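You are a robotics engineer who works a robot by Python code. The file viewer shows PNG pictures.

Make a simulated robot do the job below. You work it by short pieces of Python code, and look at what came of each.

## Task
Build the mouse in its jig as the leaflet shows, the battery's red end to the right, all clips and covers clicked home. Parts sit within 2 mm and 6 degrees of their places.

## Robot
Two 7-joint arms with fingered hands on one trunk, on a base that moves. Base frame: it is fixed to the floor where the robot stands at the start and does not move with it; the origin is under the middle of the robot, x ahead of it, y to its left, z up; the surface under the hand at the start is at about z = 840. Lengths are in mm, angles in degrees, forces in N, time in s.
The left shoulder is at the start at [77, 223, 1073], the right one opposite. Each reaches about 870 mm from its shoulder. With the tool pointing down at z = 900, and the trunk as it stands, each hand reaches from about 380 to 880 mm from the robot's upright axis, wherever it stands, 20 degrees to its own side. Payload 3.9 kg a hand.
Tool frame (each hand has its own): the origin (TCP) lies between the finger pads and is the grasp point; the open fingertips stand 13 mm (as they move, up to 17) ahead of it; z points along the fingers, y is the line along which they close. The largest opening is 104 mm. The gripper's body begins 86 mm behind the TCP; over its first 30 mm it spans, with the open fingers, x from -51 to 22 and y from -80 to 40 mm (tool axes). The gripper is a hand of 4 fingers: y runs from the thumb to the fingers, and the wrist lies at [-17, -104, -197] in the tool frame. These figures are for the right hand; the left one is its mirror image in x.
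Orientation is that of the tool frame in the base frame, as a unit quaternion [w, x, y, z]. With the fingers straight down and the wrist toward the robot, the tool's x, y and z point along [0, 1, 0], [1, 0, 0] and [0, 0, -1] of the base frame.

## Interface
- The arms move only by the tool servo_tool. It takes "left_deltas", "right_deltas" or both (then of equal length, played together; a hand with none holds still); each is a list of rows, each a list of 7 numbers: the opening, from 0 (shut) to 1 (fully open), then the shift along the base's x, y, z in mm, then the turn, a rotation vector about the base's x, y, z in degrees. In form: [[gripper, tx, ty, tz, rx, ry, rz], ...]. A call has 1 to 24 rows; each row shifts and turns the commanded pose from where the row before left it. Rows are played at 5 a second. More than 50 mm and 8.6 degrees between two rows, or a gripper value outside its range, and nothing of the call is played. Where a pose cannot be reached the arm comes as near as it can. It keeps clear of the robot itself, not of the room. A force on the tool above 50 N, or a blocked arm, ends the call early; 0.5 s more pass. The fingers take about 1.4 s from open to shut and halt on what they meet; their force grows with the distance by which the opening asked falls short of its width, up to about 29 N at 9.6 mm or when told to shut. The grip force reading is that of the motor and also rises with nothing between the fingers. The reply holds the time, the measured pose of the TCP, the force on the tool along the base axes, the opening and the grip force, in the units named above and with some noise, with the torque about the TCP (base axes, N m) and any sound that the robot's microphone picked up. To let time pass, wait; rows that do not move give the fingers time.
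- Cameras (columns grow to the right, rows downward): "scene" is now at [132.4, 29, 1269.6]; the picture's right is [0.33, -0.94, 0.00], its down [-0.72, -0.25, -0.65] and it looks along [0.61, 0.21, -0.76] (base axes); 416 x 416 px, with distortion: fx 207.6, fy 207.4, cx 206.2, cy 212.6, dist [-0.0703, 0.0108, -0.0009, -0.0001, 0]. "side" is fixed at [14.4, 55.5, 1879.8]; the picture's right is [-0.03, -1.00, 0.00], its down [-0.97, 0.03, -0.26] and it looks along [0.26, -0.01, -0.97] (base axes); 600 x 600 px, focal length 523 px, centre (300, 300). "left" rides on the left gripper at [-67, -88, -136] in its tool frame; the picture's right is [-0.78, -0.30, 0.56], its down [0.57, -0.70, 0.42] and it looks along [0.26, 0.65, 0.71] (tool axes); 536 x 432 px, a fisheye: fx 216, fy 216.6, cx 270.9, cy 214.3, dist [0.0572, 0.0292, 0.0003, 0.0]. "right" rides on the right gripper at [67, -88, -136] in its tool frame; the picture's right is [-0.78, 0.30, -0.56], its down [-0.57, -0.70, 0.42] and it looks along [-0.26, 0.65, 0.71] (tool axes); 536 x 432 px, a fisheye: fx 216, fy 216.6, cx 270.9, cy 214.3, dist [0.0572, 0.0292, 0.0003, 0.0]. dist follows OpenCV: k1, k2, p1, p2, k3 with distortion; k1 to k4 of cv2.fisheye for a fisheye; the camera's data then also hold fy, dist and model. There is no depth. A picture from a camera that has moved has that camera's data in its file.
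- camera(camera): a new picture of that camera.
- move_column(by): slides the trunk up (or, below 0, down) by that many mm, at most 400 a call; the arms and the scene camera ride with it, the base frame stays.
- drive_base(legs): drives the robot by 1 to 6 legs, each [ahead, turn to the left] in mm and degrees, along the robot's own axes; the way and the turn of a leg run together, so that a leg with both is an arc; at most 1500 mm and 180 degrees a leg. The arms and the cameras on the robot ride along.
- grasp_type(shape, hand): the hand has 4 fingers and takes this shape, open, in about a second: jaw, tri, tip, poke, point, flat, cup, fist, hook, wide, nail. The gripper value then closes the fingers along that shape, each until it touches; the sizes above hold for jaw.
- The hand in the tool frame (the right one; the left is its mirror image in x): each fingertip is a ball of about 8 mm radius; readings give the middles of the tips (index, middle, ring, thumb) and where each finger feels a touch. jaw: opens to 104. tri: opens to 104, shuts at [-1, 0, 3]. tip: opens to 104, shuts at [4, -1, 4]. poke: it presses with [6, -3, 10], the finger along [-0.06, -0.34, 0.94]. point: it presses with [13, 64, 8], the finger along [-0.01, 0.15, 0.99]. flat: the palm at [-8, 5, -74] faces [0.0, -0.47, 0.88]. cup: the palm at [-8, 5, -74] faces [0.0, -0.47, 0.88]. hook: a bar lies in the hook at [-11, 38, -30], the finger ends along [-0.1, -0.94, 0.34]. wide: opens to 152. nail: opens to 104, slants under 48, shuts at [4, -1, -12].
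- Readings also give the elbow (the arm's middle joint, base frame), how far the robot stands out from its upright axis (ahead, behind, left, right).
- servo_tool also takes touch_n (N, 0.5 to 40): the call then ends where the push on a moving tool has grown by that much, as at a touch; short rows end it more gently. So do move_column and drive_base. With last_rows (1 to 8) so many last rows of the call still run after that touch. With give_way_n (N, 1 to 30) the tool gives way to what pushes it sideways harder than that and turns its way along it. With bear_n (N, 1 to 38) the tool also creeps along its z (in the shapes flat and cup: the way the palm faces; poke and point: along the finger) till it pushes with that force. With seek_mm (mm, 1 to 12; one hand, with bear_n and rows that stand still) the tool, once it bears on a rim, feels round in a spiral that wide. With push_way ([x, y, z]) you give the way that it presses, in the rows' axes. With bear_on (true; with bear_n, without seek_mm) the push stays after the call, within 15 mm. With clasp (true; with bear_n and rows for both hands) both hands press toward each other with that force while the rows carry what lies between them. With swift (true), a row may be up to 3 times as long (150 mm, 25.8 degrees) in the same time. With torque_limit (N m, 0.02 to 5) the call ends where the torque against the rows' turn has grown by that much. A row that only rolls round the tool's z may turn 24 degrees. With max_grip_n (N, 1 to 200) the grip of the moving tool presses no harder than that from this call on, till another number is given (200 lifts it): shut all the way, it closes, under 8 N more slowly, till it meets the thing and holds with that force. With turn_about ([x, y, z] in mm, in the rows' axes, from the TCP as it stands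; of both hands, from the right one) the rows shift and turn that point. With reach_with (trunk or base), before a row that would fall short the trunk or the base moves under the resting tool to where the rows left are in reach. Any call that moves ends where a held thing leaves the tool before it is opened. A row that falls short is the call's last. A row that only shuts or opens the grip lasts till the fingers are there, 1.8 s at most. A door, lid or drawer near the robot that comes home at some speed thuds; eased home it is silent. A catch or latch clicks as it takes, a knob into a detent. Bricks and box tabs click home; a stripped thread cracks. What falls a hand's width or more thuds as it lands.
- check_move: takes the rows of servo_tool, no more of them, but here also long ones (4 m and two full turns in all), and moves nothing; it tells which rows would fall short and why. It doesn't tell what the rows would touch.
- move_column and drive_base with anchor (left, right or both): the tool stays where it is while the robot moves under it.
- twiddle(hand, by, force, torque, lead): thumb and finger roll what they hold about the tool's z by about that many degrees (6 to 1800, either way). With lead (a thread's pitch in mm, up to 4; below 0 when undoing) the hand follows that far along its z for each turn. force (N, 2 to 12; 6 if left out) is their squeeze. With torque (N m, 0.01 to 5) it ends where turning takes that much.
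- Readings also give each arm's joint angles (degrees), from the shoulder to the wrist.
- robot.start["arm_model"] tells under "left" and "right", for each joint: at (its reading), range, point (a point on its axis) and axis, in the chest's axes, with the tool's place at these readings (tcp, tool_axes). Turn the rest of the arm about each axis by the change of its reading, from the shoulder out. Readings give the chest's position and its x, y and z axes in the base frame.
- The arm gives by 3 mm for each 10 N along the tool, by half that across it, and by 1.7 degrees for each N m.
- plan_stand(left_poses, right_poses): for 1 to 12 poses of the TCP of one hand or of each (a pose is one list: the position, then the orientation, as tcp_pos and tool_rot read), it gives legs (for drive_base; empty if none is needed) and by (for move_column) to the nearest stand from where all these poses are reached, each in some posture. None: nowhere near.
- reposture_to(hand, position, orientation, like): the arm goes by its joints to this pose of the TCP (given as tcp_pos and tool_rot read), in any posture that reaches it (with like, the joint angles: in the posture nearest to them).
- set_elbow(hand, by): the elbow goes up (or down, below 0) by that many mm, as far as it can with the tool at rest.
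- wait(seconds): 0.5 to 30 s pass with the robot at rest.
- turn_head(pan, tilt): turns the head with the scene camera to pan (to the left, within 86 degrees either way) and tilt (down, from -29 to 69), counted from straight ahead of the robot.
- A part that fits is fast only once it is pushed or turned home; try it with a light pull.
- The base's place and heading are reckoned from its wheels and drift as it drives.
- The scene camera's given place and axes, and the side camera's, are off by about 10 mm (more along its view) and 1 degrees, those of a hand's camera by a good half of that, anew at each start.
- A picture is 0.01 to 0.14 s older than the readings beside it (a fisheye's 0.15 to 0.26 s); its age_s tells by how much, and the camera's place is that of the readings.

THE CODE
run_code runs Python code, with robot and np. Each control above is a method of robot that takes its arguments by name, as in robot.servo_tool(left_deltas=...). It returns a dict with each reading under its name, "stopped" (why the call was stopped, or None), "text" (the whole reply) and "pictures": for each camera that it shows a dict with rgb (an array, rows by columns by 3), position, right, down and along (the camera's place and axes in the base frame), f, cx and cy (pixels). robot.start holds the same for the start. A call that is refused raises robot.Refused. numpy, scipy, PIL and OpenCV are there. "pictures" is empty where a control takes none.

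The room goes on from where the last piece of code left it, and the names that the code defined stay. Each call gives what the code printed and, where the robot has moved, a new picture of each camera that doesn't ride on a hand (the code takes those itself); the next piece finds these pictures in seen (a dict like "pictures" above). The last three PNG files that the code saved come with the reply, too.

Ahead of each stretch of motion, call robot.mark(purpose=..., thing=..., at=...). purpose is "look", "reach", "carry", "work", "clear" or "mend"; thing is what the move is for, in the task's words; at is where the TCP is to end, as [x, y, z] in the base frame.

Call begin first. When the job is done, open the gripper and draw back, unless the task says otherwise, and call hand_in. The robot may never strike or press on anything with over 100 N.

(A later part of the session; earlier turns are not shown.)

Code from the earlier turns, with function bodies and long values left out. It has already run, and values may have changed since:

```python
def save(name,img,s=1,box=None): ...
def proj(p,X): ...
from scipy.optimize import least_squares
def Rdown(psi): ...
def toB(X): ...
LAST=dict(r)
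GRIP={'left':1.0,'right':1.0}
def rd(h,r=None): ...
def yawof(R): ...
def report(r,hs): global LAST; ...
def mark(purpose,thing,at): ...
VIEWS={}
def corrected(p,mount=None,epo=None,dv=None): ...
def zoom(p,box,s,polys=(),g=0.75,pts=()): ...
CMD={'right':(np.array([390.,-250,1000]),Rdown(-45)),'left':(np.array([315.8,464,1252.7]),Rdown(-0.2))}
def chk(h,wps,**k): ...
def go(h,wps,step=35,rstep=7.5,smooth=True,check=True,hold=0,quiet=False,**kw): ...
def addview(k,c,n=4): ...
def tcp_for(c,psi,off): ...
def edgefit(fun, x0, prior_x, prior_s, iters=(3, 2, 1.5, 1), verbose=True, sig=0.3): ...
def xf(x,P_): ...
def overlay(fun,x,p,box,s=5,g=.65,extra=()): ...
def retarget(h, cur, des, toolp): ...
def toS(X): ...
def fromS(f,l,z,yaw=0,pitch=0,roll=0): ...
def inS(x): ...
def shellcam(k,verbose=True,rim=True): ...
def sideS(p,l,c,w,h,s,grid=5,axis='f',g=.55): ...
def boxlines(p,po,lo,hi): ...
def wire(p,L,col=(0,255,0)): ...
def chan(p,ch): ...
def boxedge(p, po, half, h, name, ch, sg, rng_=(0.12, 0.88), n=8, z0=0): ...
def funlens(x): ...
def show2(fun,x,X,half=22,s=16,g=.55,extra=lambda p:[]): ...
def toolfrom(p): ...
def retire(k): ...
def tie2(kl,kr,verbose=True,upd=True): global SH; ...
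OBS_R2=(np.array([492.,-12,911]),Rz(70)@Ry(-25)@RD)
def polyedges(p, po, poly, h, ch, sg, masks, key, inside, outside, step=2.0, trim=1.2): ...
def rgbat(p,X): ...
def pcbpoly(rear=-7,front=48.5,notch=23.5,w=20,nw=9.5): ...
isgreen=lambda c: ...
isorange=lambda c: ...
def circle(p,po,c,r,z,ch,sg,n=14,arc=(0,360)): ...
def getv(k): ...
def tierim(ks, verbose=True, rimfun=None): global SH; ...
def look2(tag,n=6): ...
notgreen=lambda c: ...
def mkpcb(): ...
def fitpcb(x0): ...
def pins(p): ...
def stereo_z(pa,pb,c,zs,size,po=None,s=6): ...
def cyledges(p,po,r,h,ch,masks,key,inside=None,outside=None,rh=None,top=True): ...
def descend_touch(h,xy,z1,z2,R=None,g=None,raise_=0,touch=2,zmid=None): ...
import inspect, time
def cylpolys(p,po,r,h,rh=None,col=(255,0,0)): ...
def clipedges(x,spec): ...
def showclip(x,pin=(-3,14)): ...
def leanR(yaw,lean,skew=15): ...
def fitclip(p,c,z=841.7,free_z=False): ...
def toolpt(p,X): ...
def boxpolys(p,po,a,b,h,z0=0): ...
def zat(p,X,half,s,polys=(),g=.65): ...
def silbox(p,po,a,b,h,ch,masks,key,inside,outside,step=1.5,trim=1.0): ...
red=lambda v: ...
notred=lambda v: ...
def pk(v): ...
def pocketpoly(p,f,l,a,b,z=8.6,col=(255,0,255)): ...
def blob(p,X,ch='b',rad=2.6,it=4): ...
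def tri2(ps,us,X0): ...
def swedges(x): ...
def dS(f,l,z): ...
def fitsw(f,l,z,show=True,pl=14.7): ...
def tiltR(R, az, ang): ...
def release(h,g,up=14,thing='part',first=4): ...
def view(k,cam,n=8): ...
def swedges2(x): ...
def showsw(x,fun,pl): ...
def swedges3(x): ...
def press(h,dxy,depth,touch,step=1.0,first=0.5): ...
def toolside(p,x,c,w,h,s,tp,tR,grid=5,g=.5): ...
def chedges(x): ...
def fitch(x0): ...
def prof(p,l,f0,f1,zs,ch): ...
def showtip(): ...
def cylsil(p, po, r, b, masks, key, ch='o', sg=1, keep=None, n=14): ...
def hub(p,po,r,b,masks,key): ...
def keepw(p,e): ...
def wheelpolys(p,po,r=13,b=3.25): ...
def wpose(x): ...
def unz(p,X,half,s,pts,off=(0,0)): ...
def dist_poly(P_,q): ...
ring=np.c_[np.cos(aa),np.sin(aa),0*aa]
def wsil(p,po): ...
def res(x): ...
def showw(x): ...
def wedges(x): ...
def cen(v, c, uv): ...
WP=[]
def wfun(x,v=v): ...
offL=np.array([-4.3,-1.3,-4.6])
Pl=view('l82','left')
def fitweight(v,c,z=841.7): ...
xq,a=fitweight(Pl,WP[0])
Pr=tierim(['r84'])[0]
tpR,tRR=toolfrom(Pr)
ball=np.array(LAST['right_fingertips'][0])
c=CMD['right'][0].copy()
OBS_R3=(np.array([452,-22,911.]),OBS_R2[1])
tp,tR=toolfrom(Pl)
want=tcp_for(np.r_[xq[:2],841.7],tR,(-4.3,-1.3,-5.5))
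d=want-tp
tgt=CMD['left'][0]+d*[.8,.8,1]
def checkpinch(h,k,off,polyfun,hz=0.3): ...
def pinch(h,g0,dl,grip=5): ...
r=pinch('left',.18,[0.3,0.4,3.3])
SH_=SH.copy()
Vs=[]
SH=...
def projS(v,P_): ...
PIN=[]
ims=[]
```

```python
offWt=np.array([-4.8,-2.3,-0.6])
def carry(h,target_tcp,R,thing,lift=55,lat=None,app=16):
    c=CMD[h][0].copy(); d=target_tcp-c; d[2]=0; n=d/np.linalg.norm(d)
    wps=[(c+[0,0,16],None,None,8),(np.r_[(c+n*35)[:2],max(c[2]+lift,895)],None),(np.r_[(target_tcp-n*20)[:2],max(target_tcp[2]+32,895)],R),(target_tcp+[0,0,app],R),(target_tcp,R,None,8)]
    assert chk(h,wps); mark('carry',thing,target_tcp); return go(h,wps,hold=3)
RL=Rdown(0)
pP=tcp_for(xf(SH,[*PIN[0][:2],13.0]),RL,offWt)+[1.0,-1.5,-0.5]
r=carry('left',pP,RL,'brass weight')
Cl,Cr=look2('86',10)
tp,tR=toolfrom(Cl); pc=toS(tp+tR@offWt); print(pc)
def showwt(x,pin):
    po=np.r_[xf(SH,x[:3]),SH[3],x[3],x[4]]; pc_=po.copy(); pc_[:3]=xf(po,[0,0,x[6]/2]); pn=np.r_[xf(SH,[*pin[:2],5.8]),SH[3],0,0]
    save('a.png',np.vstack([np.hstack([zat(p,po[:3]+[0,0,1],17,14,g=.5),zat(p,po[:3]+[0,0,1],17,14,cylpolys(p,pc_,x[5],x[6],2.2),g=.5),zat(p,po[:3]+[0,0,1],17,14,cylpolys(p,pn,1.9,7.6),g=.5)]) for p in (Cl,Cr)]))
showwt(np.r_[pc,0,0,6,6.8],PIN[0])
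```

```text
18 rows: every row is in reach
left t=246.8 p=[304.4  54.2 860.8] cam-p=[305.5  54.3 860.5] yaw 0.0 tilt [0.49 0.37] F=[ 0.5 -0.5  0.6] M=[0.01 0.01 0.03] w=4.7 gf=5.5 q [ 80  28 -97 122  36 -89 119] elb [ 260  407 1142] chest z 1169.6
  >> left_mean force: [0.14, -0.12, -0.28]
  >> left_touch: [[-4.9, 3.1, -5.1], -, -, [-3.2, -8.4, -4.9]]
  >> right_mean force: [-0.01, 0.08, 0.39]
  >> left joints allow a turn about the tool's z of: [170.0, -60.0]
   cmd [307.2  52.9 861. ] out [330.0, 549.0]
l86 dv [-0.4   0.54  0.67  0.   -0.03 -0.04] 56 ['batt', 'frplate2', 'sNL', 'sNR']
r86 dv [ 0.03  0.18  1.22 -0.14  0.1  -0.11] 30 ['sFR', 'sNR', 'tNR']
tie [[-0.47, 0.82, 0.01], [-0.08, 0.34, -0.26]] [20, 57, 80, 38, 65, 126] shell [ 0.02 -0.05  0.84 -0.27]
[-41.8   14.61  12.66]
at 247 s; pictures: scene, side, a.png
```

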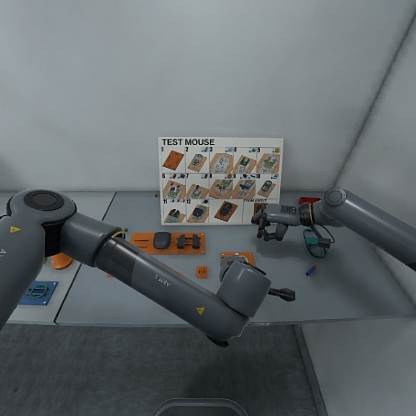

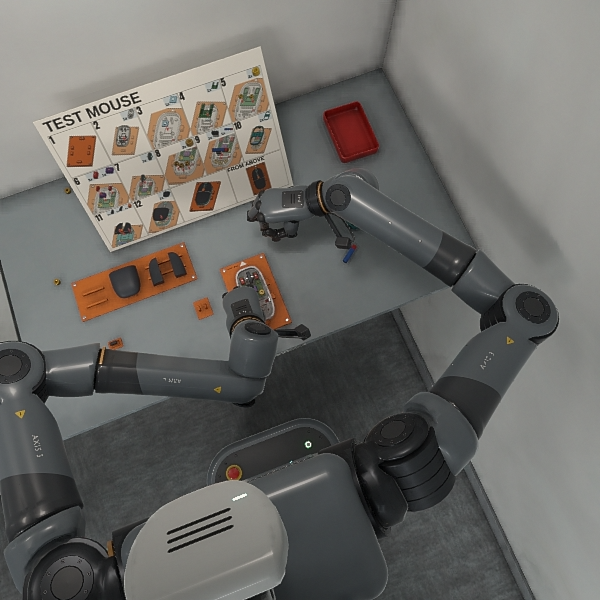

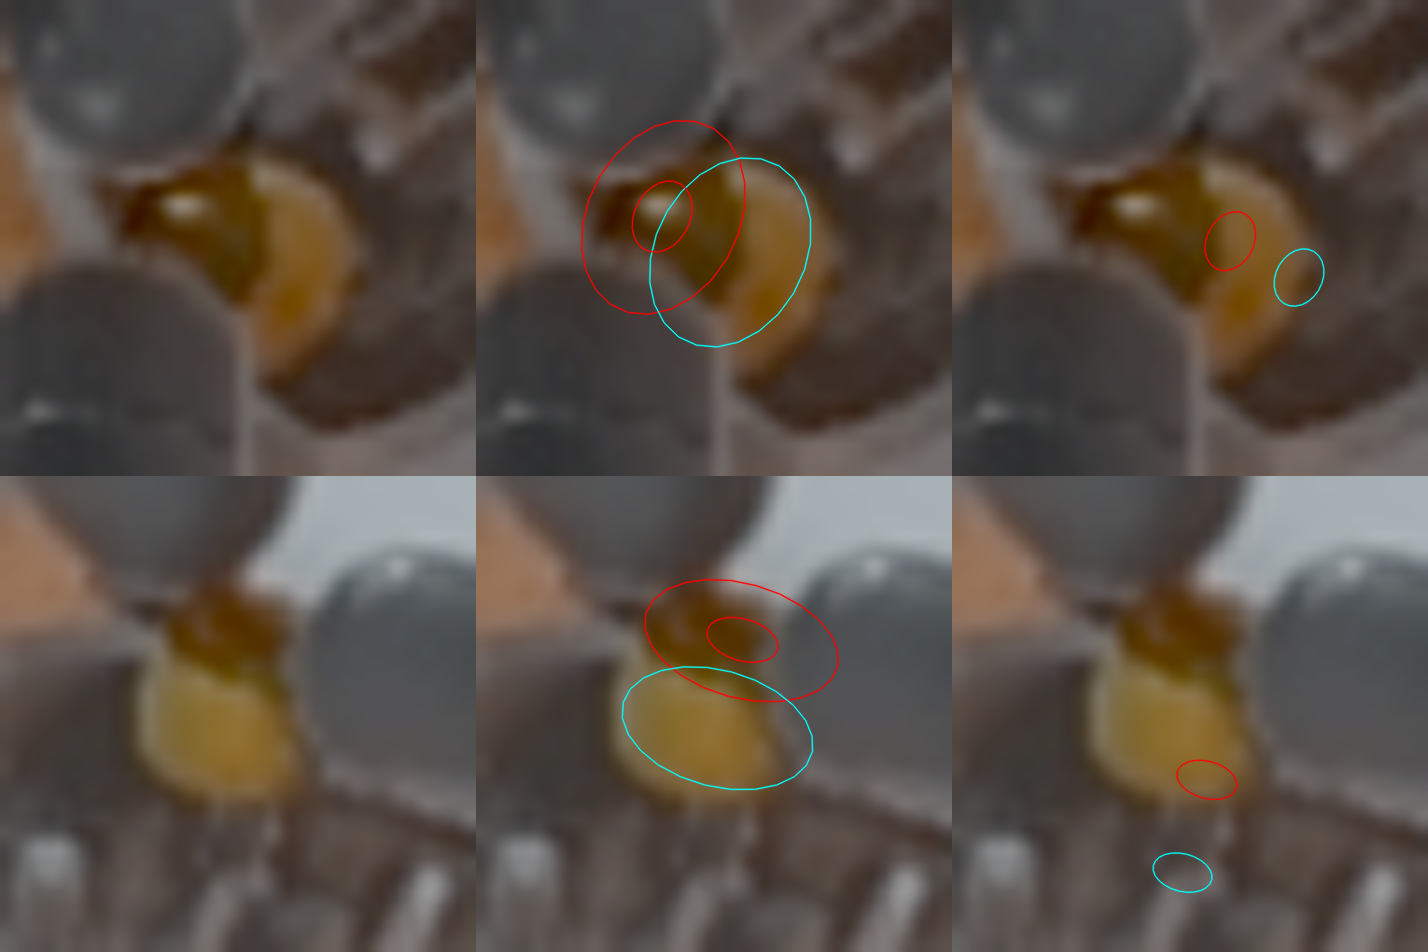

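```python
def wtedges(x,spec=None):
    po=np.r_[xf(SH,x[:3]),SH[3],x[3],x[4]]; r,h=x[5],x[6]; out=[]
    spec=spec or [([],[(-20,95)],[(0,80)],[]),([(150,200)],[(-90,50)],[(-55,35)],[(-1,.1,.6)])]
    for p,(arcT,arcB,arcM,sides) in zip((Cl,Cr),spec):
        cam=toS(p['position'])-x[:3]; az=np.degrees(np.arctan2(cam[1],cam[0]))
        for a in arcT: out.append(circle(p,po,(0,0),r,h,'w',-1,max(3,int((a[1]-a[0])/12)),(az+a[0],az+a[1])))
        for a in arcB: out.append(circle(p,po,(0,0),r,0,'y',-1,max(3,int((a[1]-a[0])/12)),(az+a[0],az+a[1])))
        for a in arcM: out.append(circle(p,po,(0,0),r,h,'y',1,max(3,int((a[1]-a[0])/12)),(az+a[0],az+a[1])))
        for s_,z0,z1 in sides:
            a=np.radians(az+90*s_); o=np.array([np.cos(a),np.sin(a),0]); q=r*o+np.outer(np.linspace(z0,z1,4)*h,[0,0,1]); out.append((p,xf(po,q),xf(po,q+o),xf(po,q+[0,0,1]),'y',-1))
    return out
x0=np.r_[pc-[.3,0,1.2],0,0,6.1,7.5]
x=edgefit(wtedges,x0,x0,np.array([2,2,2,8,8,.3,.8]),iters=(2,1.5,1,1)); xt=x.copy(); showwt(x,PIN[0])
ims=[]
for p in (Cl,Cr):
    c_=np.round(proj(p,xf(SH,x[:3]-[0,8,3]))).astype(int); ims.append(overlay(wtedges,x,p,np.r_[c_-32,c_+32],11,.5,[(proj(p,xf(SH,P_+ring[::6]*1.9)),(255,0,0)) for P_ in PIN[1:]]))
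save('b.png',np.hstack(ims))
for P_ in PIN[1:]:
    print([np.round(blob(p,xf(SH,P_),'y',2.4)-proj(p,xf(SH,P_)),2) for p in (Cl,Cr)])
```

```text
x [-42.24  15.02  10.76  -3.93  -4.4    6.05   7.77] 
sd [0.25 0.32 0.26 1.94 1.63 0.23 0.25]
edges [(9, 9, 0.1), (6, 6, 0.16), (4, 4, 0.16), (11, 11, 0.13), (7, 7, 0.11), (4, 4, 0.06)]
[array([ 1.01, -0.42]), array([-0.32,  0.31])]
[array([ 0.72, -0.71]), array([0.64, 0.94])]
at 247 s; pictures: a.png, b.png
```

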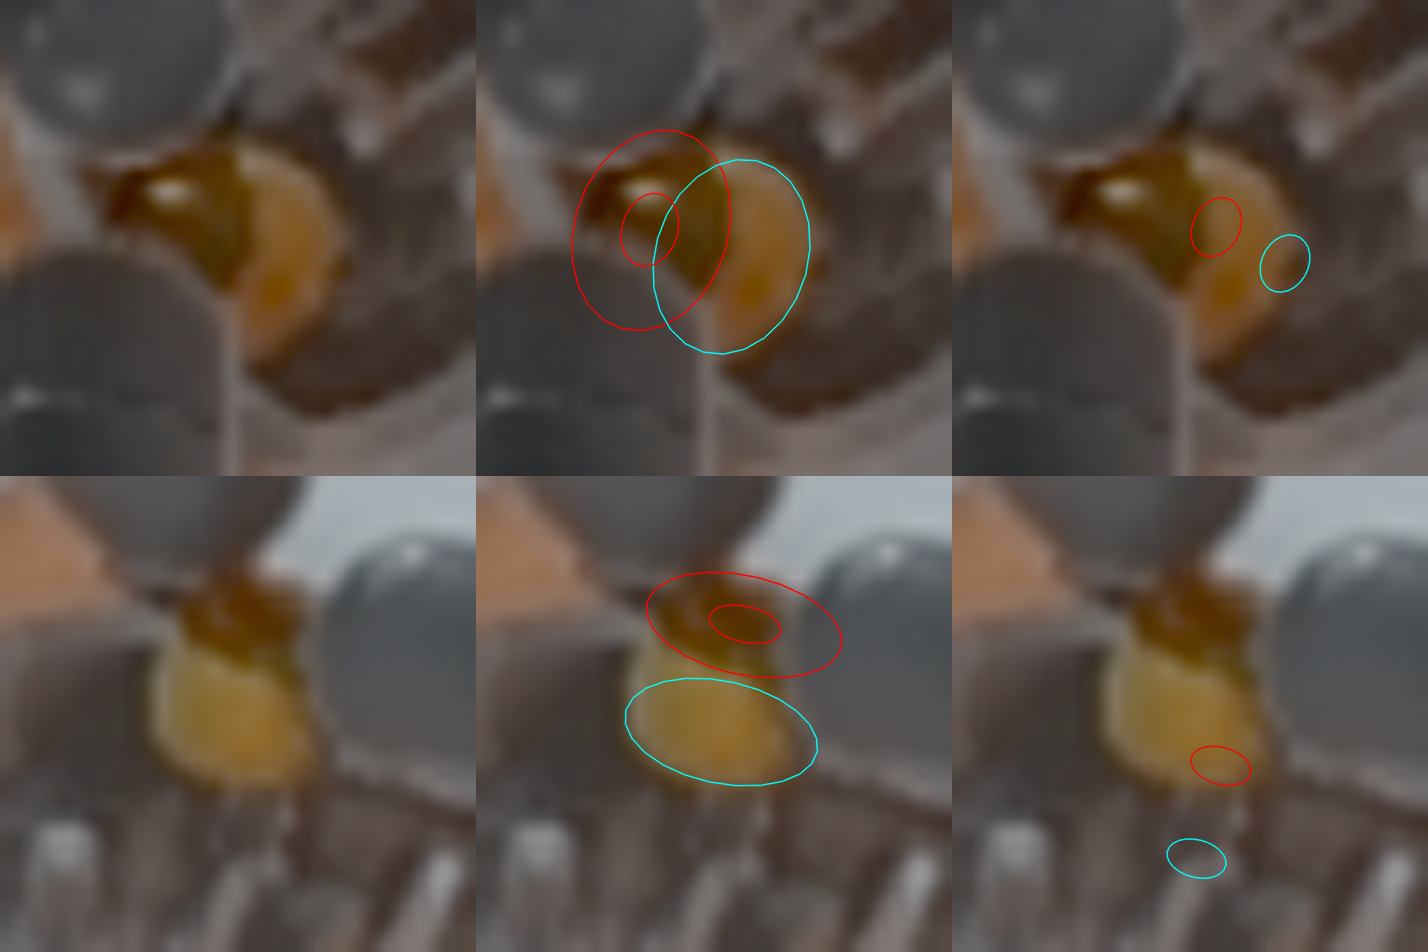

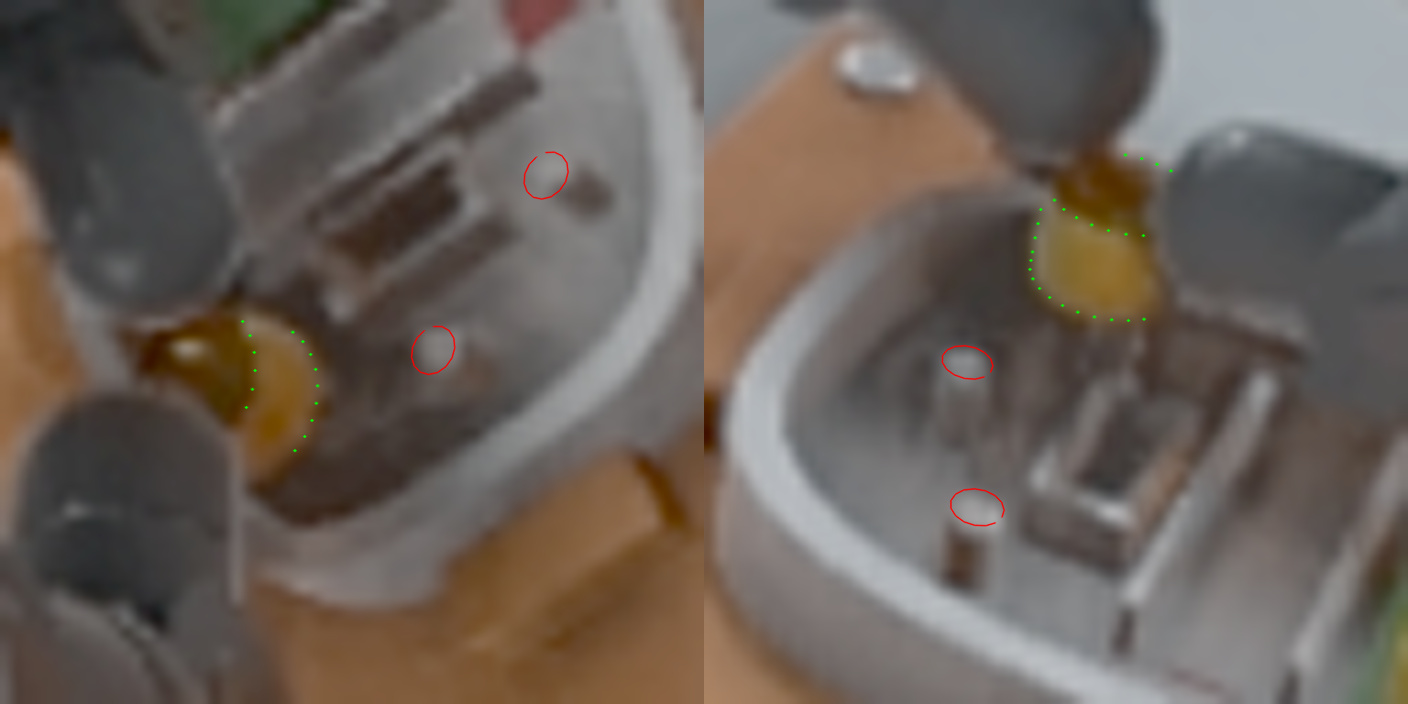

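```python
def lower_on(h,cur,des,cam,depth,touch,thing,first=0.3,step=1.25):
    tp,tR=toolfrom(cam); p1,R1=retarget(h,cur,des,tp); print('shift',np.round(p1-CMD[h][0],2)); z0=rd(h)[0][2]
    mark('carry',thing,p1-[0,0,depth-3])
    r=go(h,[(p1,R1,None,1.5),(p1-[0,0,first],None,None,1.5),(p1-[0,0,depth],None,None,step)],rstep=3,smooth=False,touch_n=touch)
    CMD[h]=(np.r_[p1[:2],CMD[h][0][2]],R1); print('sank',round(rd(h)[0][2]-z0,1)); return r
r=lower_on('left',fromS(-42.2,15.0,10.8,0,-2.5,-3),fromS(-40.15,13.9,11.0),Cl,11,2.5,'brass weight')
time.sleep(.4)
Cl,Cr=look2('87',10)
tp,tR=toolfrom(Cl); pc=toS(tp+tR@np.array([-4.3,-2.6,1.3])); print(pc)
x0=np.r_[pc,0,0,6.05,7.7]; showwt(x0,PIN[0])
save('b.png',np.hstack([zat(p,xf(SH,[-40,10,10]),45,8,g=.5) for p in (Cl,Cr)]))
```

```text
shift [ 2.12 -1.13  0.3 ]
left t=249.2 p=[305.1  53.2 854.4] cam-p=[306.5  52.8 856.2] yaw 0.0 tilt [-2.18  2.99] F=[-0.1 -0.2  0.8] M=[-0.03  0.01  0.  ] w=4.9 gf=5.1 q [ 80  26 -96 119  41 -89 116] elb [ 254  396 1138] chest z 1169.6
  >> left_touch: [[-5.1, 3.3, -5.0], -, -, [-3.9, -9.2, -5.9]]
  >> left joints allow a turn about the tool's z of: [80.0, -70.0]
  >> stopped in row 9 (left hand): the force on the tool changed by as much as was asked; the commanded pose now lies on the row's line, as far along as the tool got
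  STOPPED: stopped in row 9 (left hand): the force on the tool changed by as much as was asked; the commanded pose now lies on the row's line, as far along as the tool got
   cmd [305.1  53.2 854.4] out [321.0, 549.0]
sank -6.4
l87 dv [ 0.51  0.61 -0.58  0.09  0.02 -0.06] 54 ['batt', 'sNL', 'sNR']
r87 dv [ 0.21  0.09  1.17 -0.14  0.11 -0.11] 30 ['sFR', 'sNR', 'tNR']
tie [[-0.3, -0.54, 0.28], [0.11, -0.76, -0.36]] [26, 57, 87, 34, 65, 114] shell [0.14 0.6  0.84 0.64]
[-40.27  13.68   5.47]
at 249 s; pictures: scene, side, a.png, b.png
```

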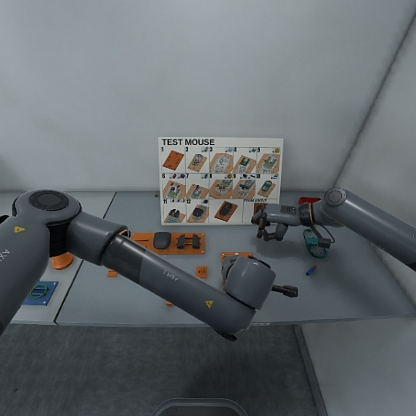

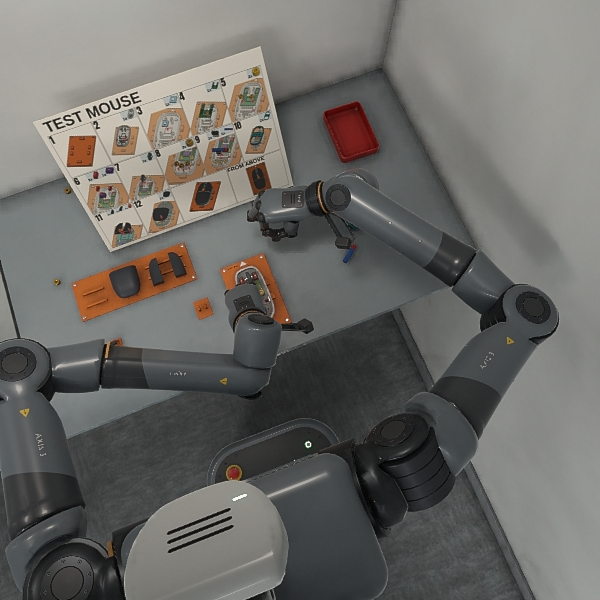

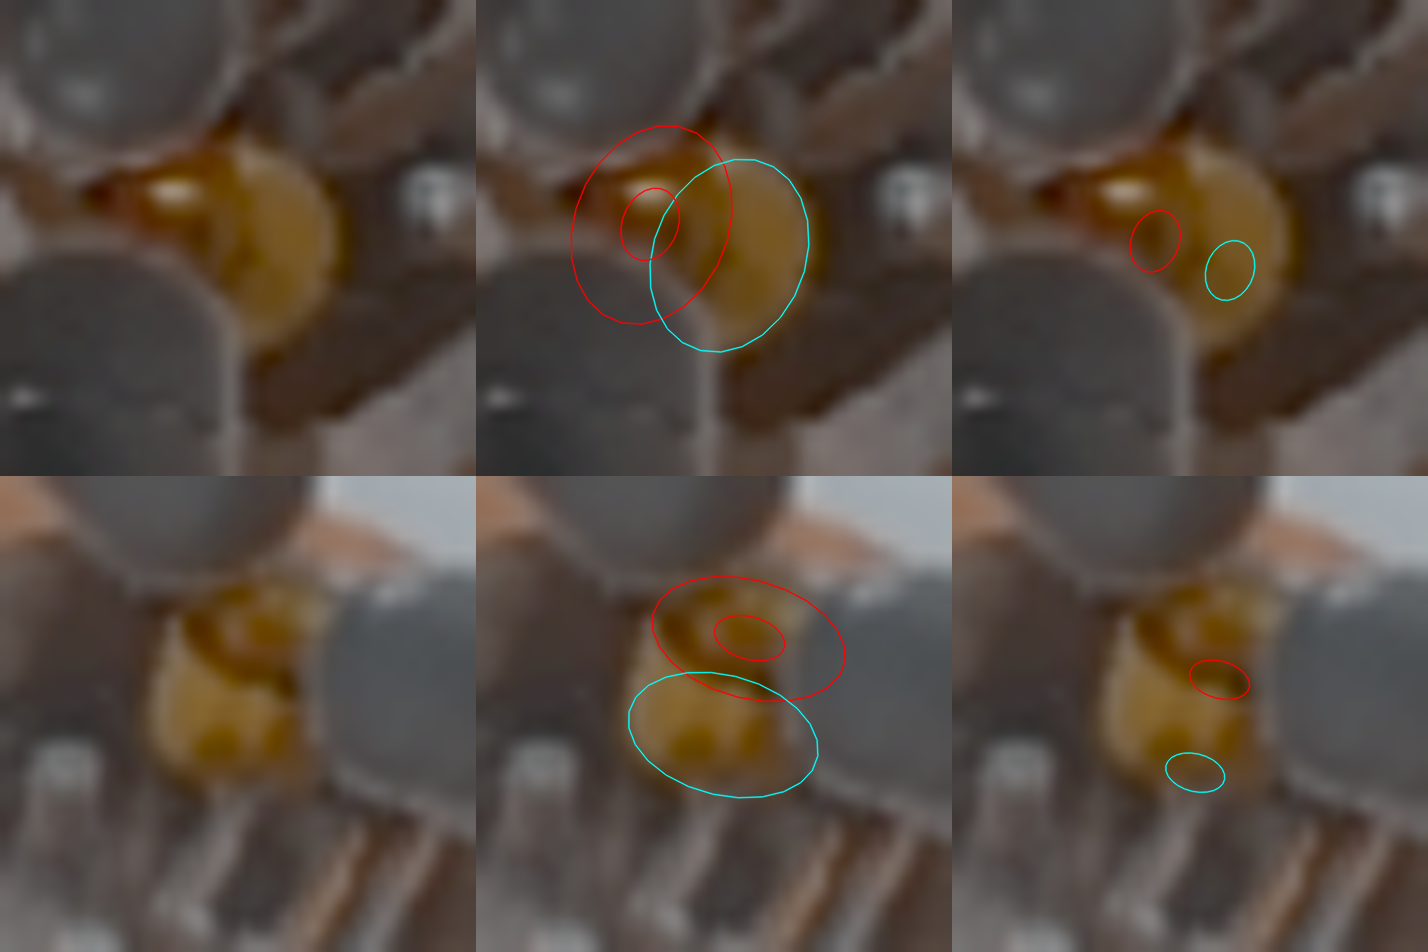

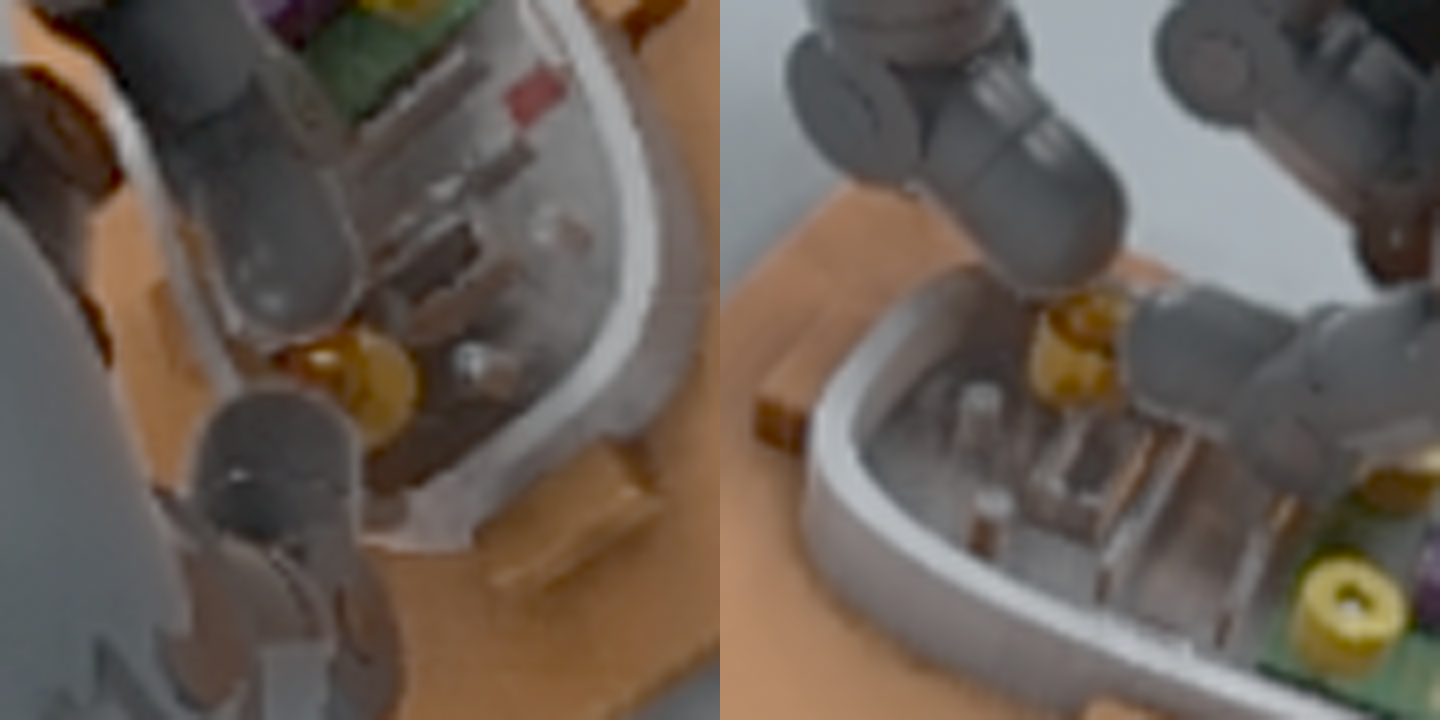

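```python
RL=Rdown(3); pL=tcp_for(np.r_[WP[1],840.3],RL,offL)+[1,-1,0.5]
def goto_hover(h,p_h,R,g,thing,grel,relthing,up=14,zmin=895,first=4):
    c=CMD[h][0].copy(); CMD_=CMD[h]; CMD[h]=(c+[0,0,up],CMD_[1]); d=p_h-c; d[2]=0; n=d/np.linalg.norm(d)
    wps=[(np.r_[(c+n*25)[:2],max(c[2]+up+22,zmin)],None,(grel+g)/2),(np.r_[(p_h-n*30)[:2],max(p_h[2]+25,zmin)],R,g),(p_h,R,g,20)]
    ok=chk(h,wps); CMD[h]=CMD_; assert ok
    release(h,grel,up=up,thing=relthing,first=first); mark('reach',thing,p_h); return go(h,wps,hold=3)
r=goto_hover('left',pL+[0,0,20],RL,.18,'brass weight',.09,'brass weight')
Pl=view('l88','left'); Pr=view('r88','right'); Pr=tierim(['r88'])[0]
xq,a=fitweight(Pl,WP[1])
save('a.png',np.hstack([a,zat(Pr,xf(SH,[-40,5,6]),32,11,cylpolys(Pr,fromS(*PIN[0][:2],2+3.75),6.05,7.5,2.2),g=.6)]))
```

```text
17 rows: every row is in reach
left t=250.5 p=[307.4  54.2 869.2] cam-p=[306.9  54.2 870.9] yaw 0.1 tilt [-2.17  3.05] F=[ 0.3 -0.   0.9] M=[ 0.01  0.01 -0.01] w=10.3 gf=0.1 q [ 81  27 -94 120  42 -90 115] elb [ 259  397 1147] chest z 1169.6
  >> left joints allow a turn about the tool's z of: [80.0, -70.0]
left t=254.6 p=[517.9 420.1 856.7] cam-p=[518.6 419.  857.5] yaw 2.9 tilt [0.48 0.3 ] F=[-0.2 -0.5  0.3] M=[0.   0.01 0.  ] w=17.5 gf=0.0 q [ 70  75 -94 106  43 -43  77] elb [ 141  603 1187] chest z 1166.6
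  >> left_mean force: [0.46, 0.15, -0.08]
  >> right_mean force: [0.14, -0.18, -0.08]
  >> left joints allow a turn about the tool's z of: [30.0, -150.0]
   cmd [520.7 418.  856.2] out [535.0, 549.0]
l88 dv [ 0.24  0.43 -0.31  0.02  0.01 -0.08] 12 ['tNL']
r88 dv [ 0.06  0.12  1.19 -0.13  0.12 -0.1 ] 30 ['sFR', 'sNR', 'tNR']
tie [[-0.47, -0.42, -0.27]] [54, 65, 160] shell [0.61 1.01 0.84 0.26]
x [518.86 414.96   5.87   6.59   1.81] 
sd [0.21 0.18 0.12 0.33 0.18]
edges [(10, 10, 0.08), (10, 10, 0.06), (7, 8, 0.16), (10, 10, 0.27)]
at 255 s; pictures: scene, side, a.png
```

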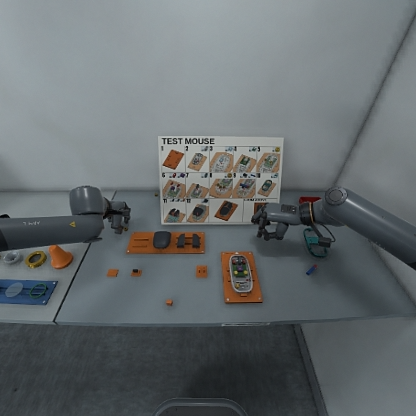

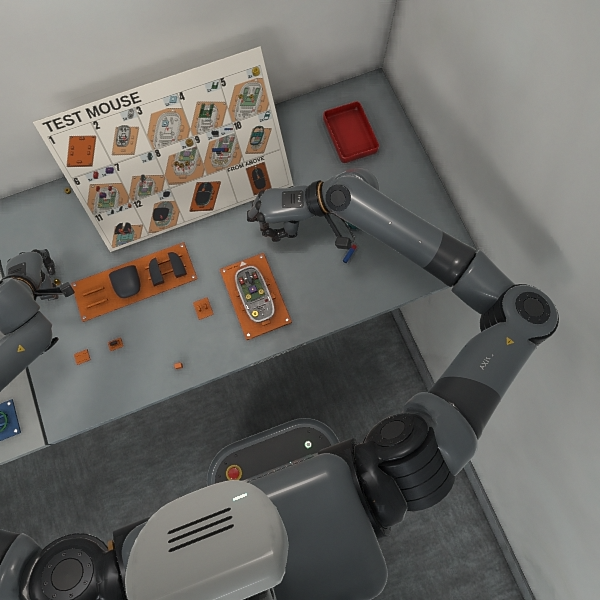

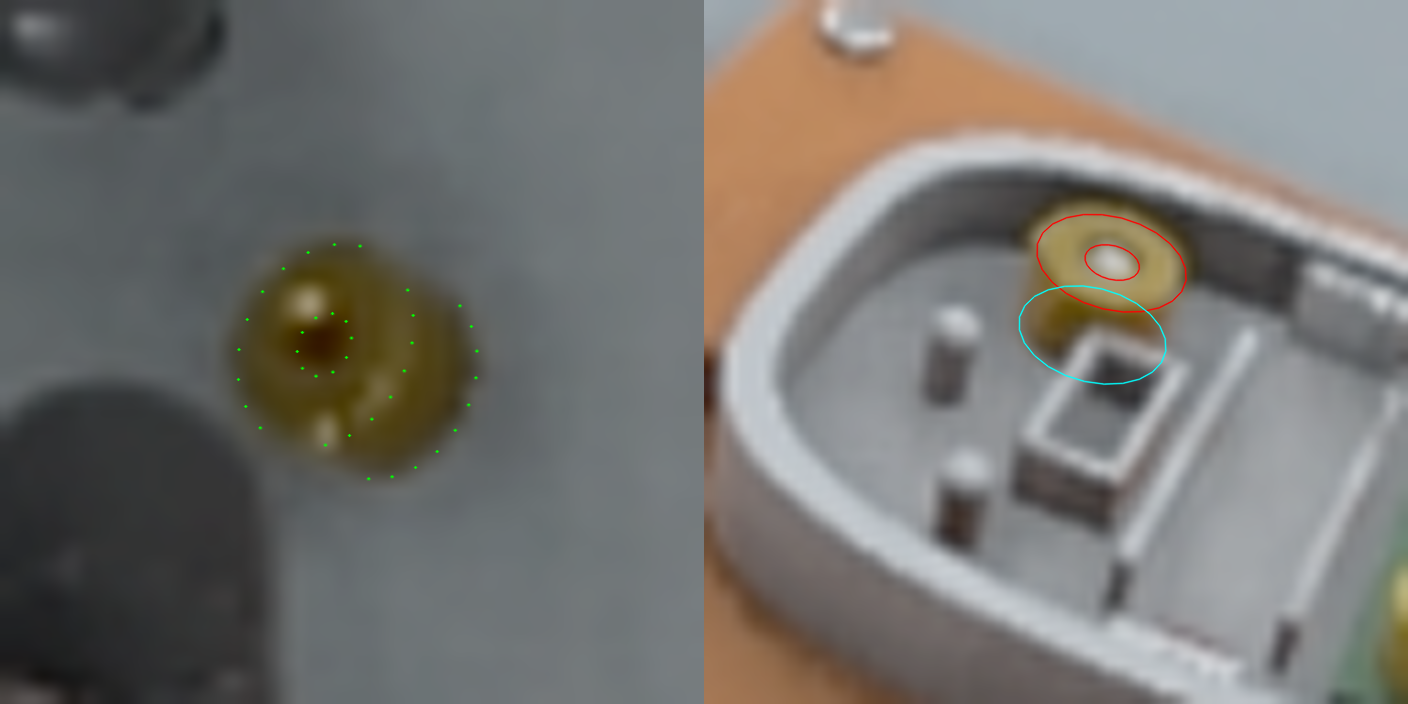

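```python
def pickdown(h,P_,c,off,thing,k,polyfun,R=None,gain=.8):
    tp,tR=toolfrom(P_); tR2=tR if R is None else R@CMD[h][1].T@tR
    d=tcp_for(c,tR2,off)-tp; print('d',np.round(d,2)); tgt=CMD[h][0]+d*[gain,gain,1]
    mark('reach',thing,tgt+[0,0,3]); r=descend_touch(h,tgt[:2],tgt[2]+4,tgt[2]-4,R=R,touch=2); time.sleep(.3)
    return checkpinch(h,k,off,polyfun)
wpoly=lambda p,c,y:cylpolys(p,np.r_[c+[0,0,3.7],0,0,0],6,7.4,2.2)
p,pc=pickdown('left',Pl,np.r_[xq[:2],841.7],(-4.3,-1.3,-5.5),'brass weight','l89',wpoly)
```

```text
d [  1.11  -0.05 -20.96]
left t=257.2 p=[519.3 420.1 836.5] cam-p=[520.1 420.8 836.7] yaw 3.0 tilt [0.41 0.32] F=[0.3 0.4 1.2] M=[-0.02  0.01 -0.01] w=18.8 gf=0.1 q [ 67  73 -94 104  40 -41  78] elb [ 143  603 1174] chest z 1166.6
  >> left_touch: [[-10.9, 15.0, -3.8], -, -, [-4.7, -13.2, -4.5]]
  >> left joints allow a turn about the tool's z of: [30.0, -140.0]
  >> stopped in row 10 (left hand): the force on the tool changed by as much as was asked; the commanded pose now lies on the row's line, as far along as the tool got
  STOPPED: stopped in row 10 (left hand): the force on the tool changed by as much as was asked; the commanded pose now lies on the row's line, as far along as the tool got
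pinch [519.  416.4 842.2] 3.0 [[-9.7, 15.6, -12.4], [0.1, -18.1, -13.7]]
at 257 s; pictures: scene, side, a.png
```

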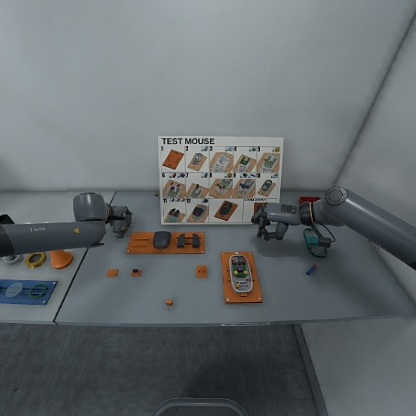

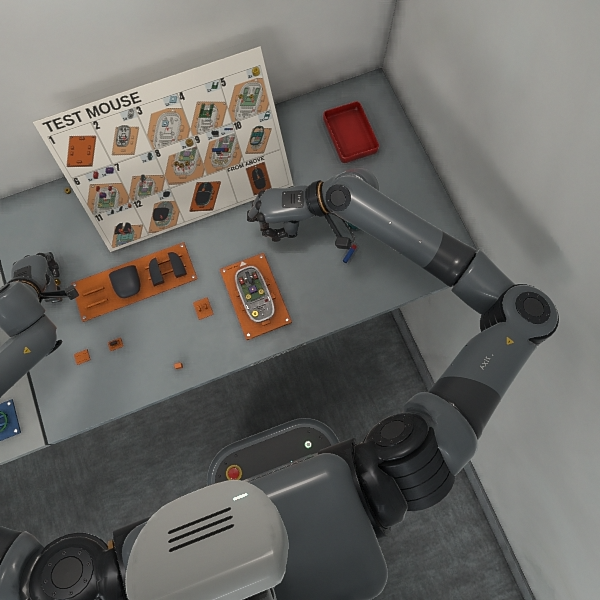

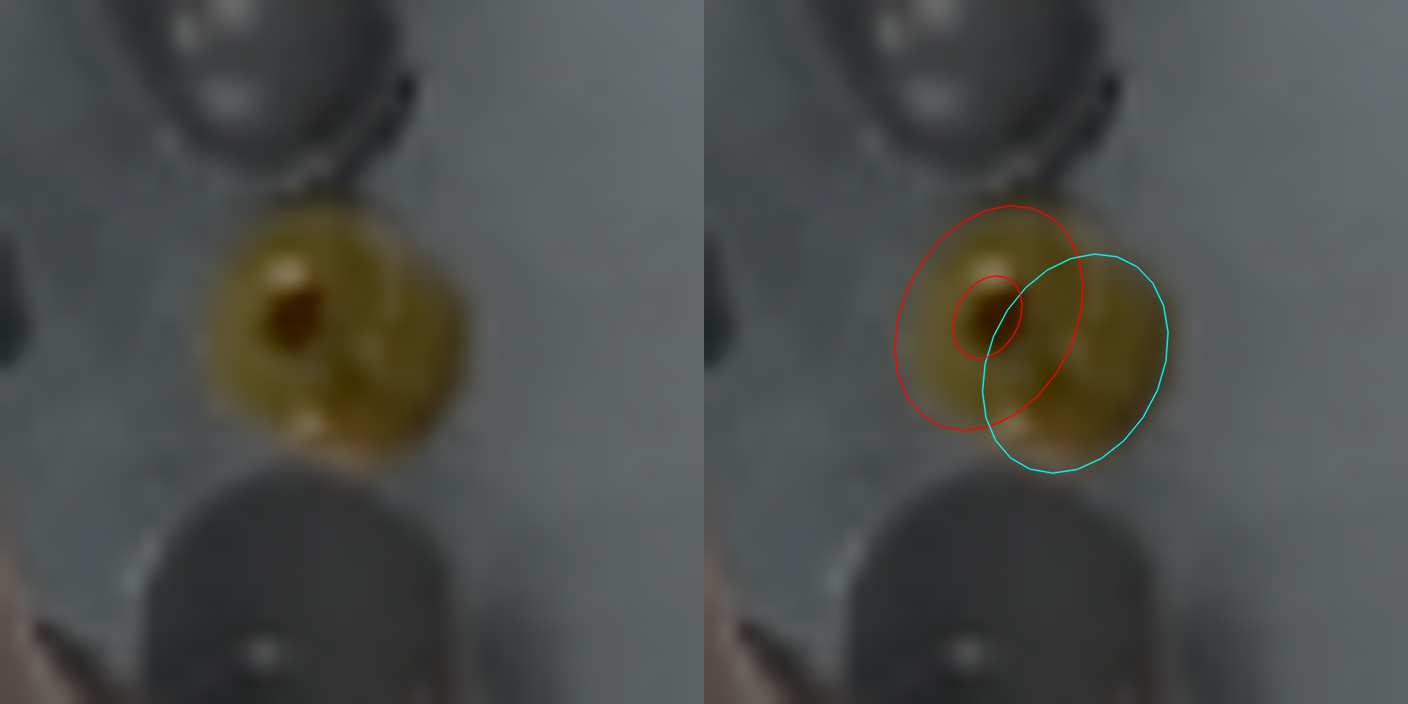

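```python
r=pinch('left',.18,[0,0,4.3]); assert 4<r['left_width']<8
offWt=np.array([-4.3,-2.6,1.3]); RL=Rdown(0)
pP=tcp_for(xf(SH,[*PIN[1][:2],12.3]),RL,offWt)+[2.3,-2.5,0]
r=carry('left',pP,RL,'brass weight')
Cl,Cr=look2('90',10)
tp,tR=toolfrom(Cl); pc=toS(tp+tR@offWt); print(pc)
x0=np.r_[pc,0,0,6.05,7.8]
x=edgefit(wtedges,x0,x0,np.array([1,1,2,8,8,.1,.2]),iters=(2,1.5,1,1)); xt=x.copy(); showwt(x,PIN[1])
ims=[]
for p in (Cl,Cr):
    c_=np.round(proj(p,xf(SH,x[:3]-[0,3,3]))).astype(int); ims.append(overlay(wtedges,x,p,np.r_[c_-32,c_+32],11,.5,[(proj(p,xf(SH,P_+ring[::6]*1.9)),(255,0,0)) for P_ in PIN]))
save('b.png',np.hstack(ims))
```

```text
left t=258.9 p=[519.3 420.6 840.2] cam-p=[519.3 421.2 842.6] yaw 3.0 tilt [0.36 0.27] F=[ 0.7 -0.2  3.2] M=[-0.05  0.01 -0.03] w=3.7 gf=4.8 q [ 68  74 -93 104  41 -42  78] elb [ 141  603 1176] chest z 1166.6
  >> left_mean force: [0.08, -0.1, 1.94]
  >> left_touch: [[-5.3, 1.5, -5.7], -, -, [-4.1, -9.3, -5.3]]
  >> right_mean force: [-0.15, -0.44, 0.24]
  >> left joints allow a turn about the tool's z of: [30.0, -140.0]
[[-8.1, 8.3, -11.9], [-0.4, -13.0, -13.1]]
Traceback (most recent call last):
  File "code166", line 1, in <module>
    r=pinch('left',.18,[0,0,4.3]); assert 4<r['left_width']<8
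                                          ^^^^^^^^^^^^^^^^^^^
AssertionError
at 259 s; pictures: scene, side
```

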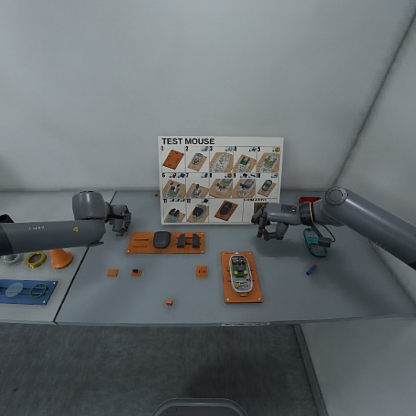

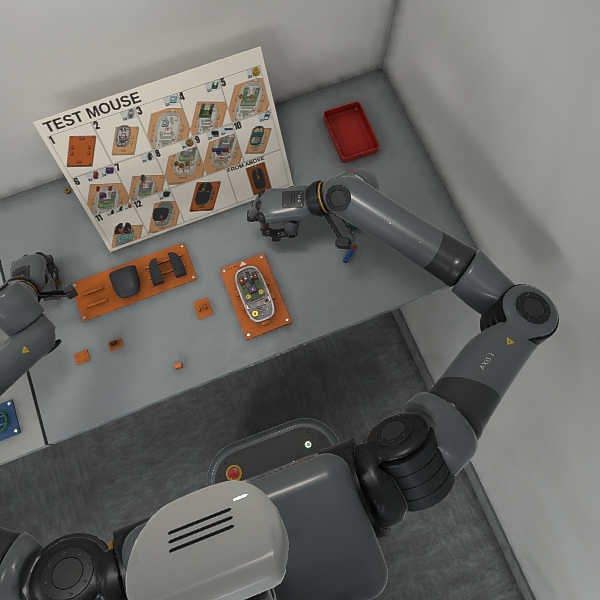

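```python
offWt=np.array([-4.3,-2.6,1.3]); RL=Rdown(0)
pP=tcp_for(xf(SH,[*PIN[1][:2],12.3]),RL,offWt)+[2.3,-2.5,0]
c=CMD['left'][0].copy(); mark('carry','brass weight',pP)
r=go('left',[(c+[0,0,16],None,None,8)],smooth=False,hold=2)
p,pc=checkpinch('left','l90',(-4.3,-2.6,-5.5),wpoly,6.5)
```

```text
left t=259.8 p=[518.1 420.8 856.5] cam-p=[519.1 419.9 857.2] yaw 3.0 tilt [0.28 0.45] F=[-0.5  0.4 -0.2] M=[ 0.01 -0.03  0.  ] w=3.7 gf=3.1 q [ 69  75 -93 106  43 -43  76] elb [ 141  606 1187] chest z 1166.5
  >> left_mean force: [-0.4, 0.13, 0.17]
  >> left_touch: [[-6.0, 3.0, -5.1], -, -, [-4.4, -7.7, -3.3]]
  >> right_mean force: [-0.23, -0.27, 0.09]
  >> left joints allow a turn about the tool's z of: [30.0, -150.0]
   cmd [521.6 417.9 856.8] out [535.0, 549.0]
pinch [516.7 415.4 862.6] 3.0 [[-7.5, 7.4, -10.8], [-0.4, -13.0, -13.1]]
at 260 s; pictures: scene, side, a.png
```

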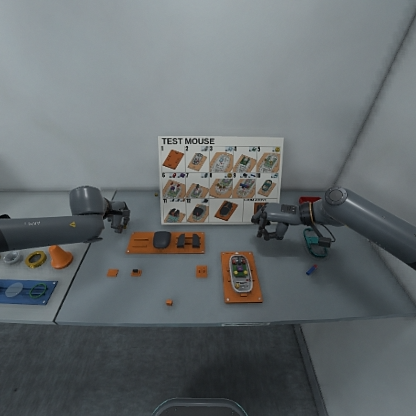

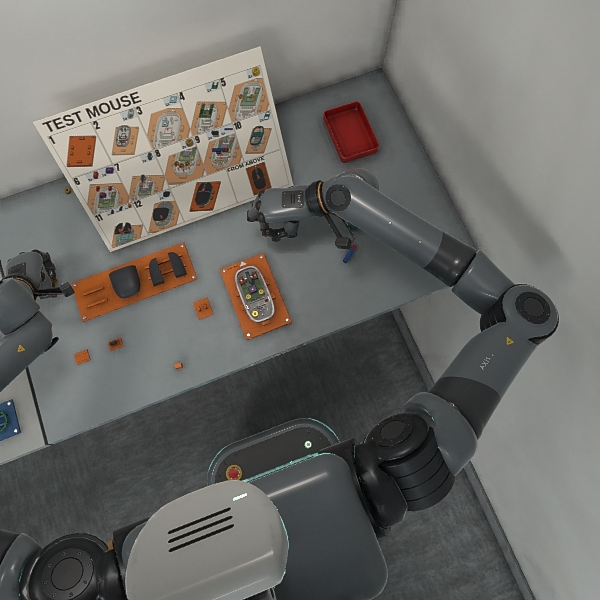

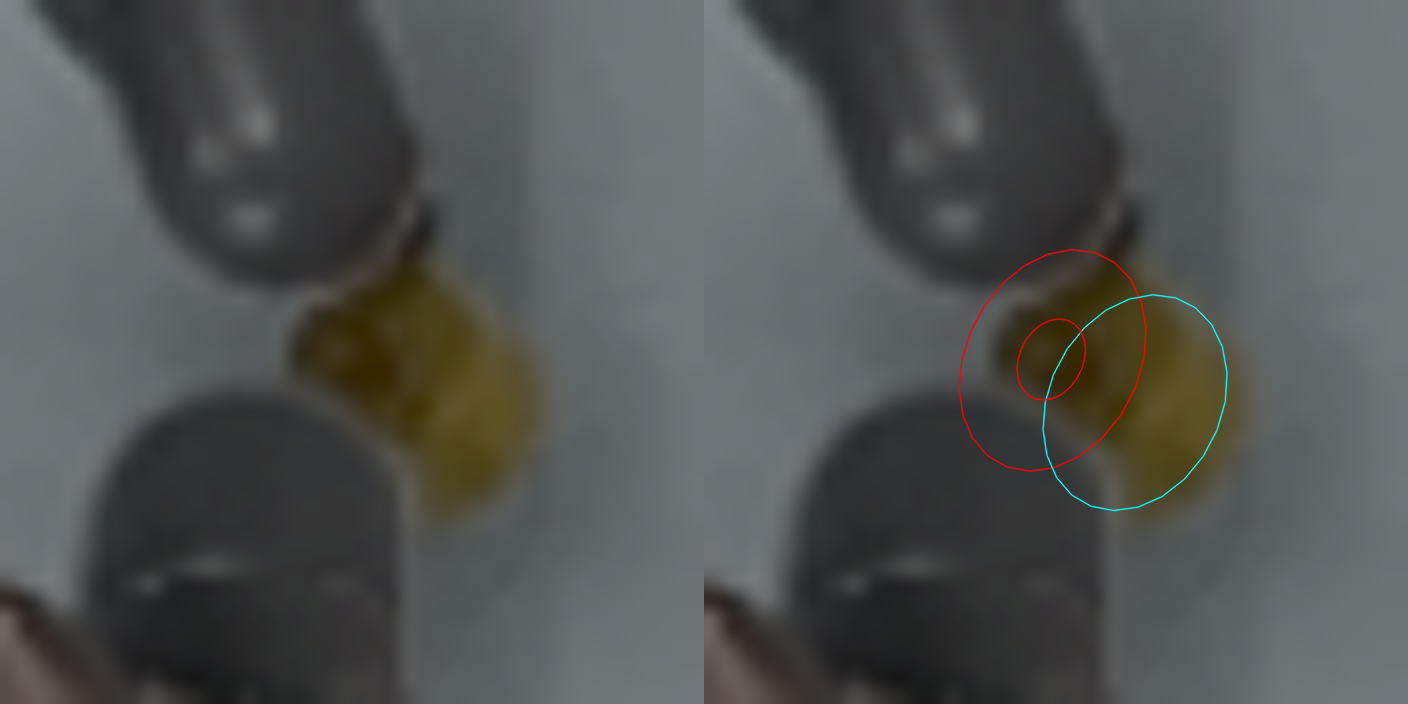

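```python
c=CMD['left'][0].copy(); mark('mend','brass weight',c-[0,0,18])
r=descend_touch('left',c[:2],c[2]-12,c[2]-19,touch=1.5)
c=CMD['left'][0].copy(); print(c)
r=robot.servo_tool(left_deltas=[[0.15,0,0,0.3,0,0,0],[0.15,0,0,0,0,0,0]]); GRIP['left']=.15; report(r,['left'])
dz=838.6-rd('left')[0][2]; print(dz)
r=pinch('left',.15,[0,0,dz])
time.sleep(.3)
p,pc=checkpinch('left','l91',(-4.3,-2.6,-5.5),wpoly,3)
```

```text
left t=261.6 p=[520.2 420.6 840.9] cam-p=[519.  420.2 842.6] yaw 3.0 tilt [0.41 0.34] F=[-0.9  0.1  0.2] M=[-0.01 -0.02 -0.01] w=3.7 gf=3.3 q [ 67  74 -93 104  41 -42  77] elb [ 140  605 1175] chest z 1166.5
  >> left_touch: [[-6.3, 1.6, -5.8], -, -, [-3.7, -8.6, -4.8]]
  >> left joints allow a turn about the tool's z of: [30.0, -140.0]
  >> stopped in row 6 (left hand): the force on the tool changed by as much as was asked; the commanded pose now lies on the row's line, as far along as the tool got
  STOPPED: stopped in row 6 (left hand): the force on the tool changed by as much as was asked; the commanded pose now lies on the row's line, as far along as the tool got
[521.61301035 417.91194952 840.9       ]
left t=262.8 p=[519.5 421.6 841.4] cam-p=[519.7 421.5 843. ] yaw 2.9 tilt [0.33 0.47] F=[ 0.2 -0.2  0.3] M=[ 0.02  0.03 -0.01] w=15.3 gf=0.1 q [ 67  74 -93 104  41 -42  77] elb [ 140  605 1175] chest z 1166.6
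  >> left joints allow a turn about the tool's z of: [30.0, -140.0]
-2.7999999999999545
left t=264.5 p=[519.  420.6 840.7] cam-p=[520.5 420.  841.3] yaw 2.9 tilt [0.33 0.38] F=[-0.3  0.   1.5] M=[-0.03 -0.04  0.  ] w=4.9 gf=5.4 q [ 67  74 -93 104  41 -42  77] elb [ 143  604 1176] chest z 1166.6
  >> left_mean force: [-0.64, 0.19, 1.5]
  >> left_touch: [[-5.5, 2.8, -6.5], -, -, [-4.7, -7.8, -5.0]]
  >> right_mean force: [0.16, -0.06, -0.3]
  >> left joints allow a turn about the tool's z of: [30.0, -140.0]
[[-8.6, 8.7, -12.0], [0.1, -13.3, -13.0]]
pinch [518.1 415.5 846.7] 2.9 [[-8.6, 8.7, -12.0], [0.1, -13.3, -13.0]]
at 264 s; pictures: scene, side, a.png
```

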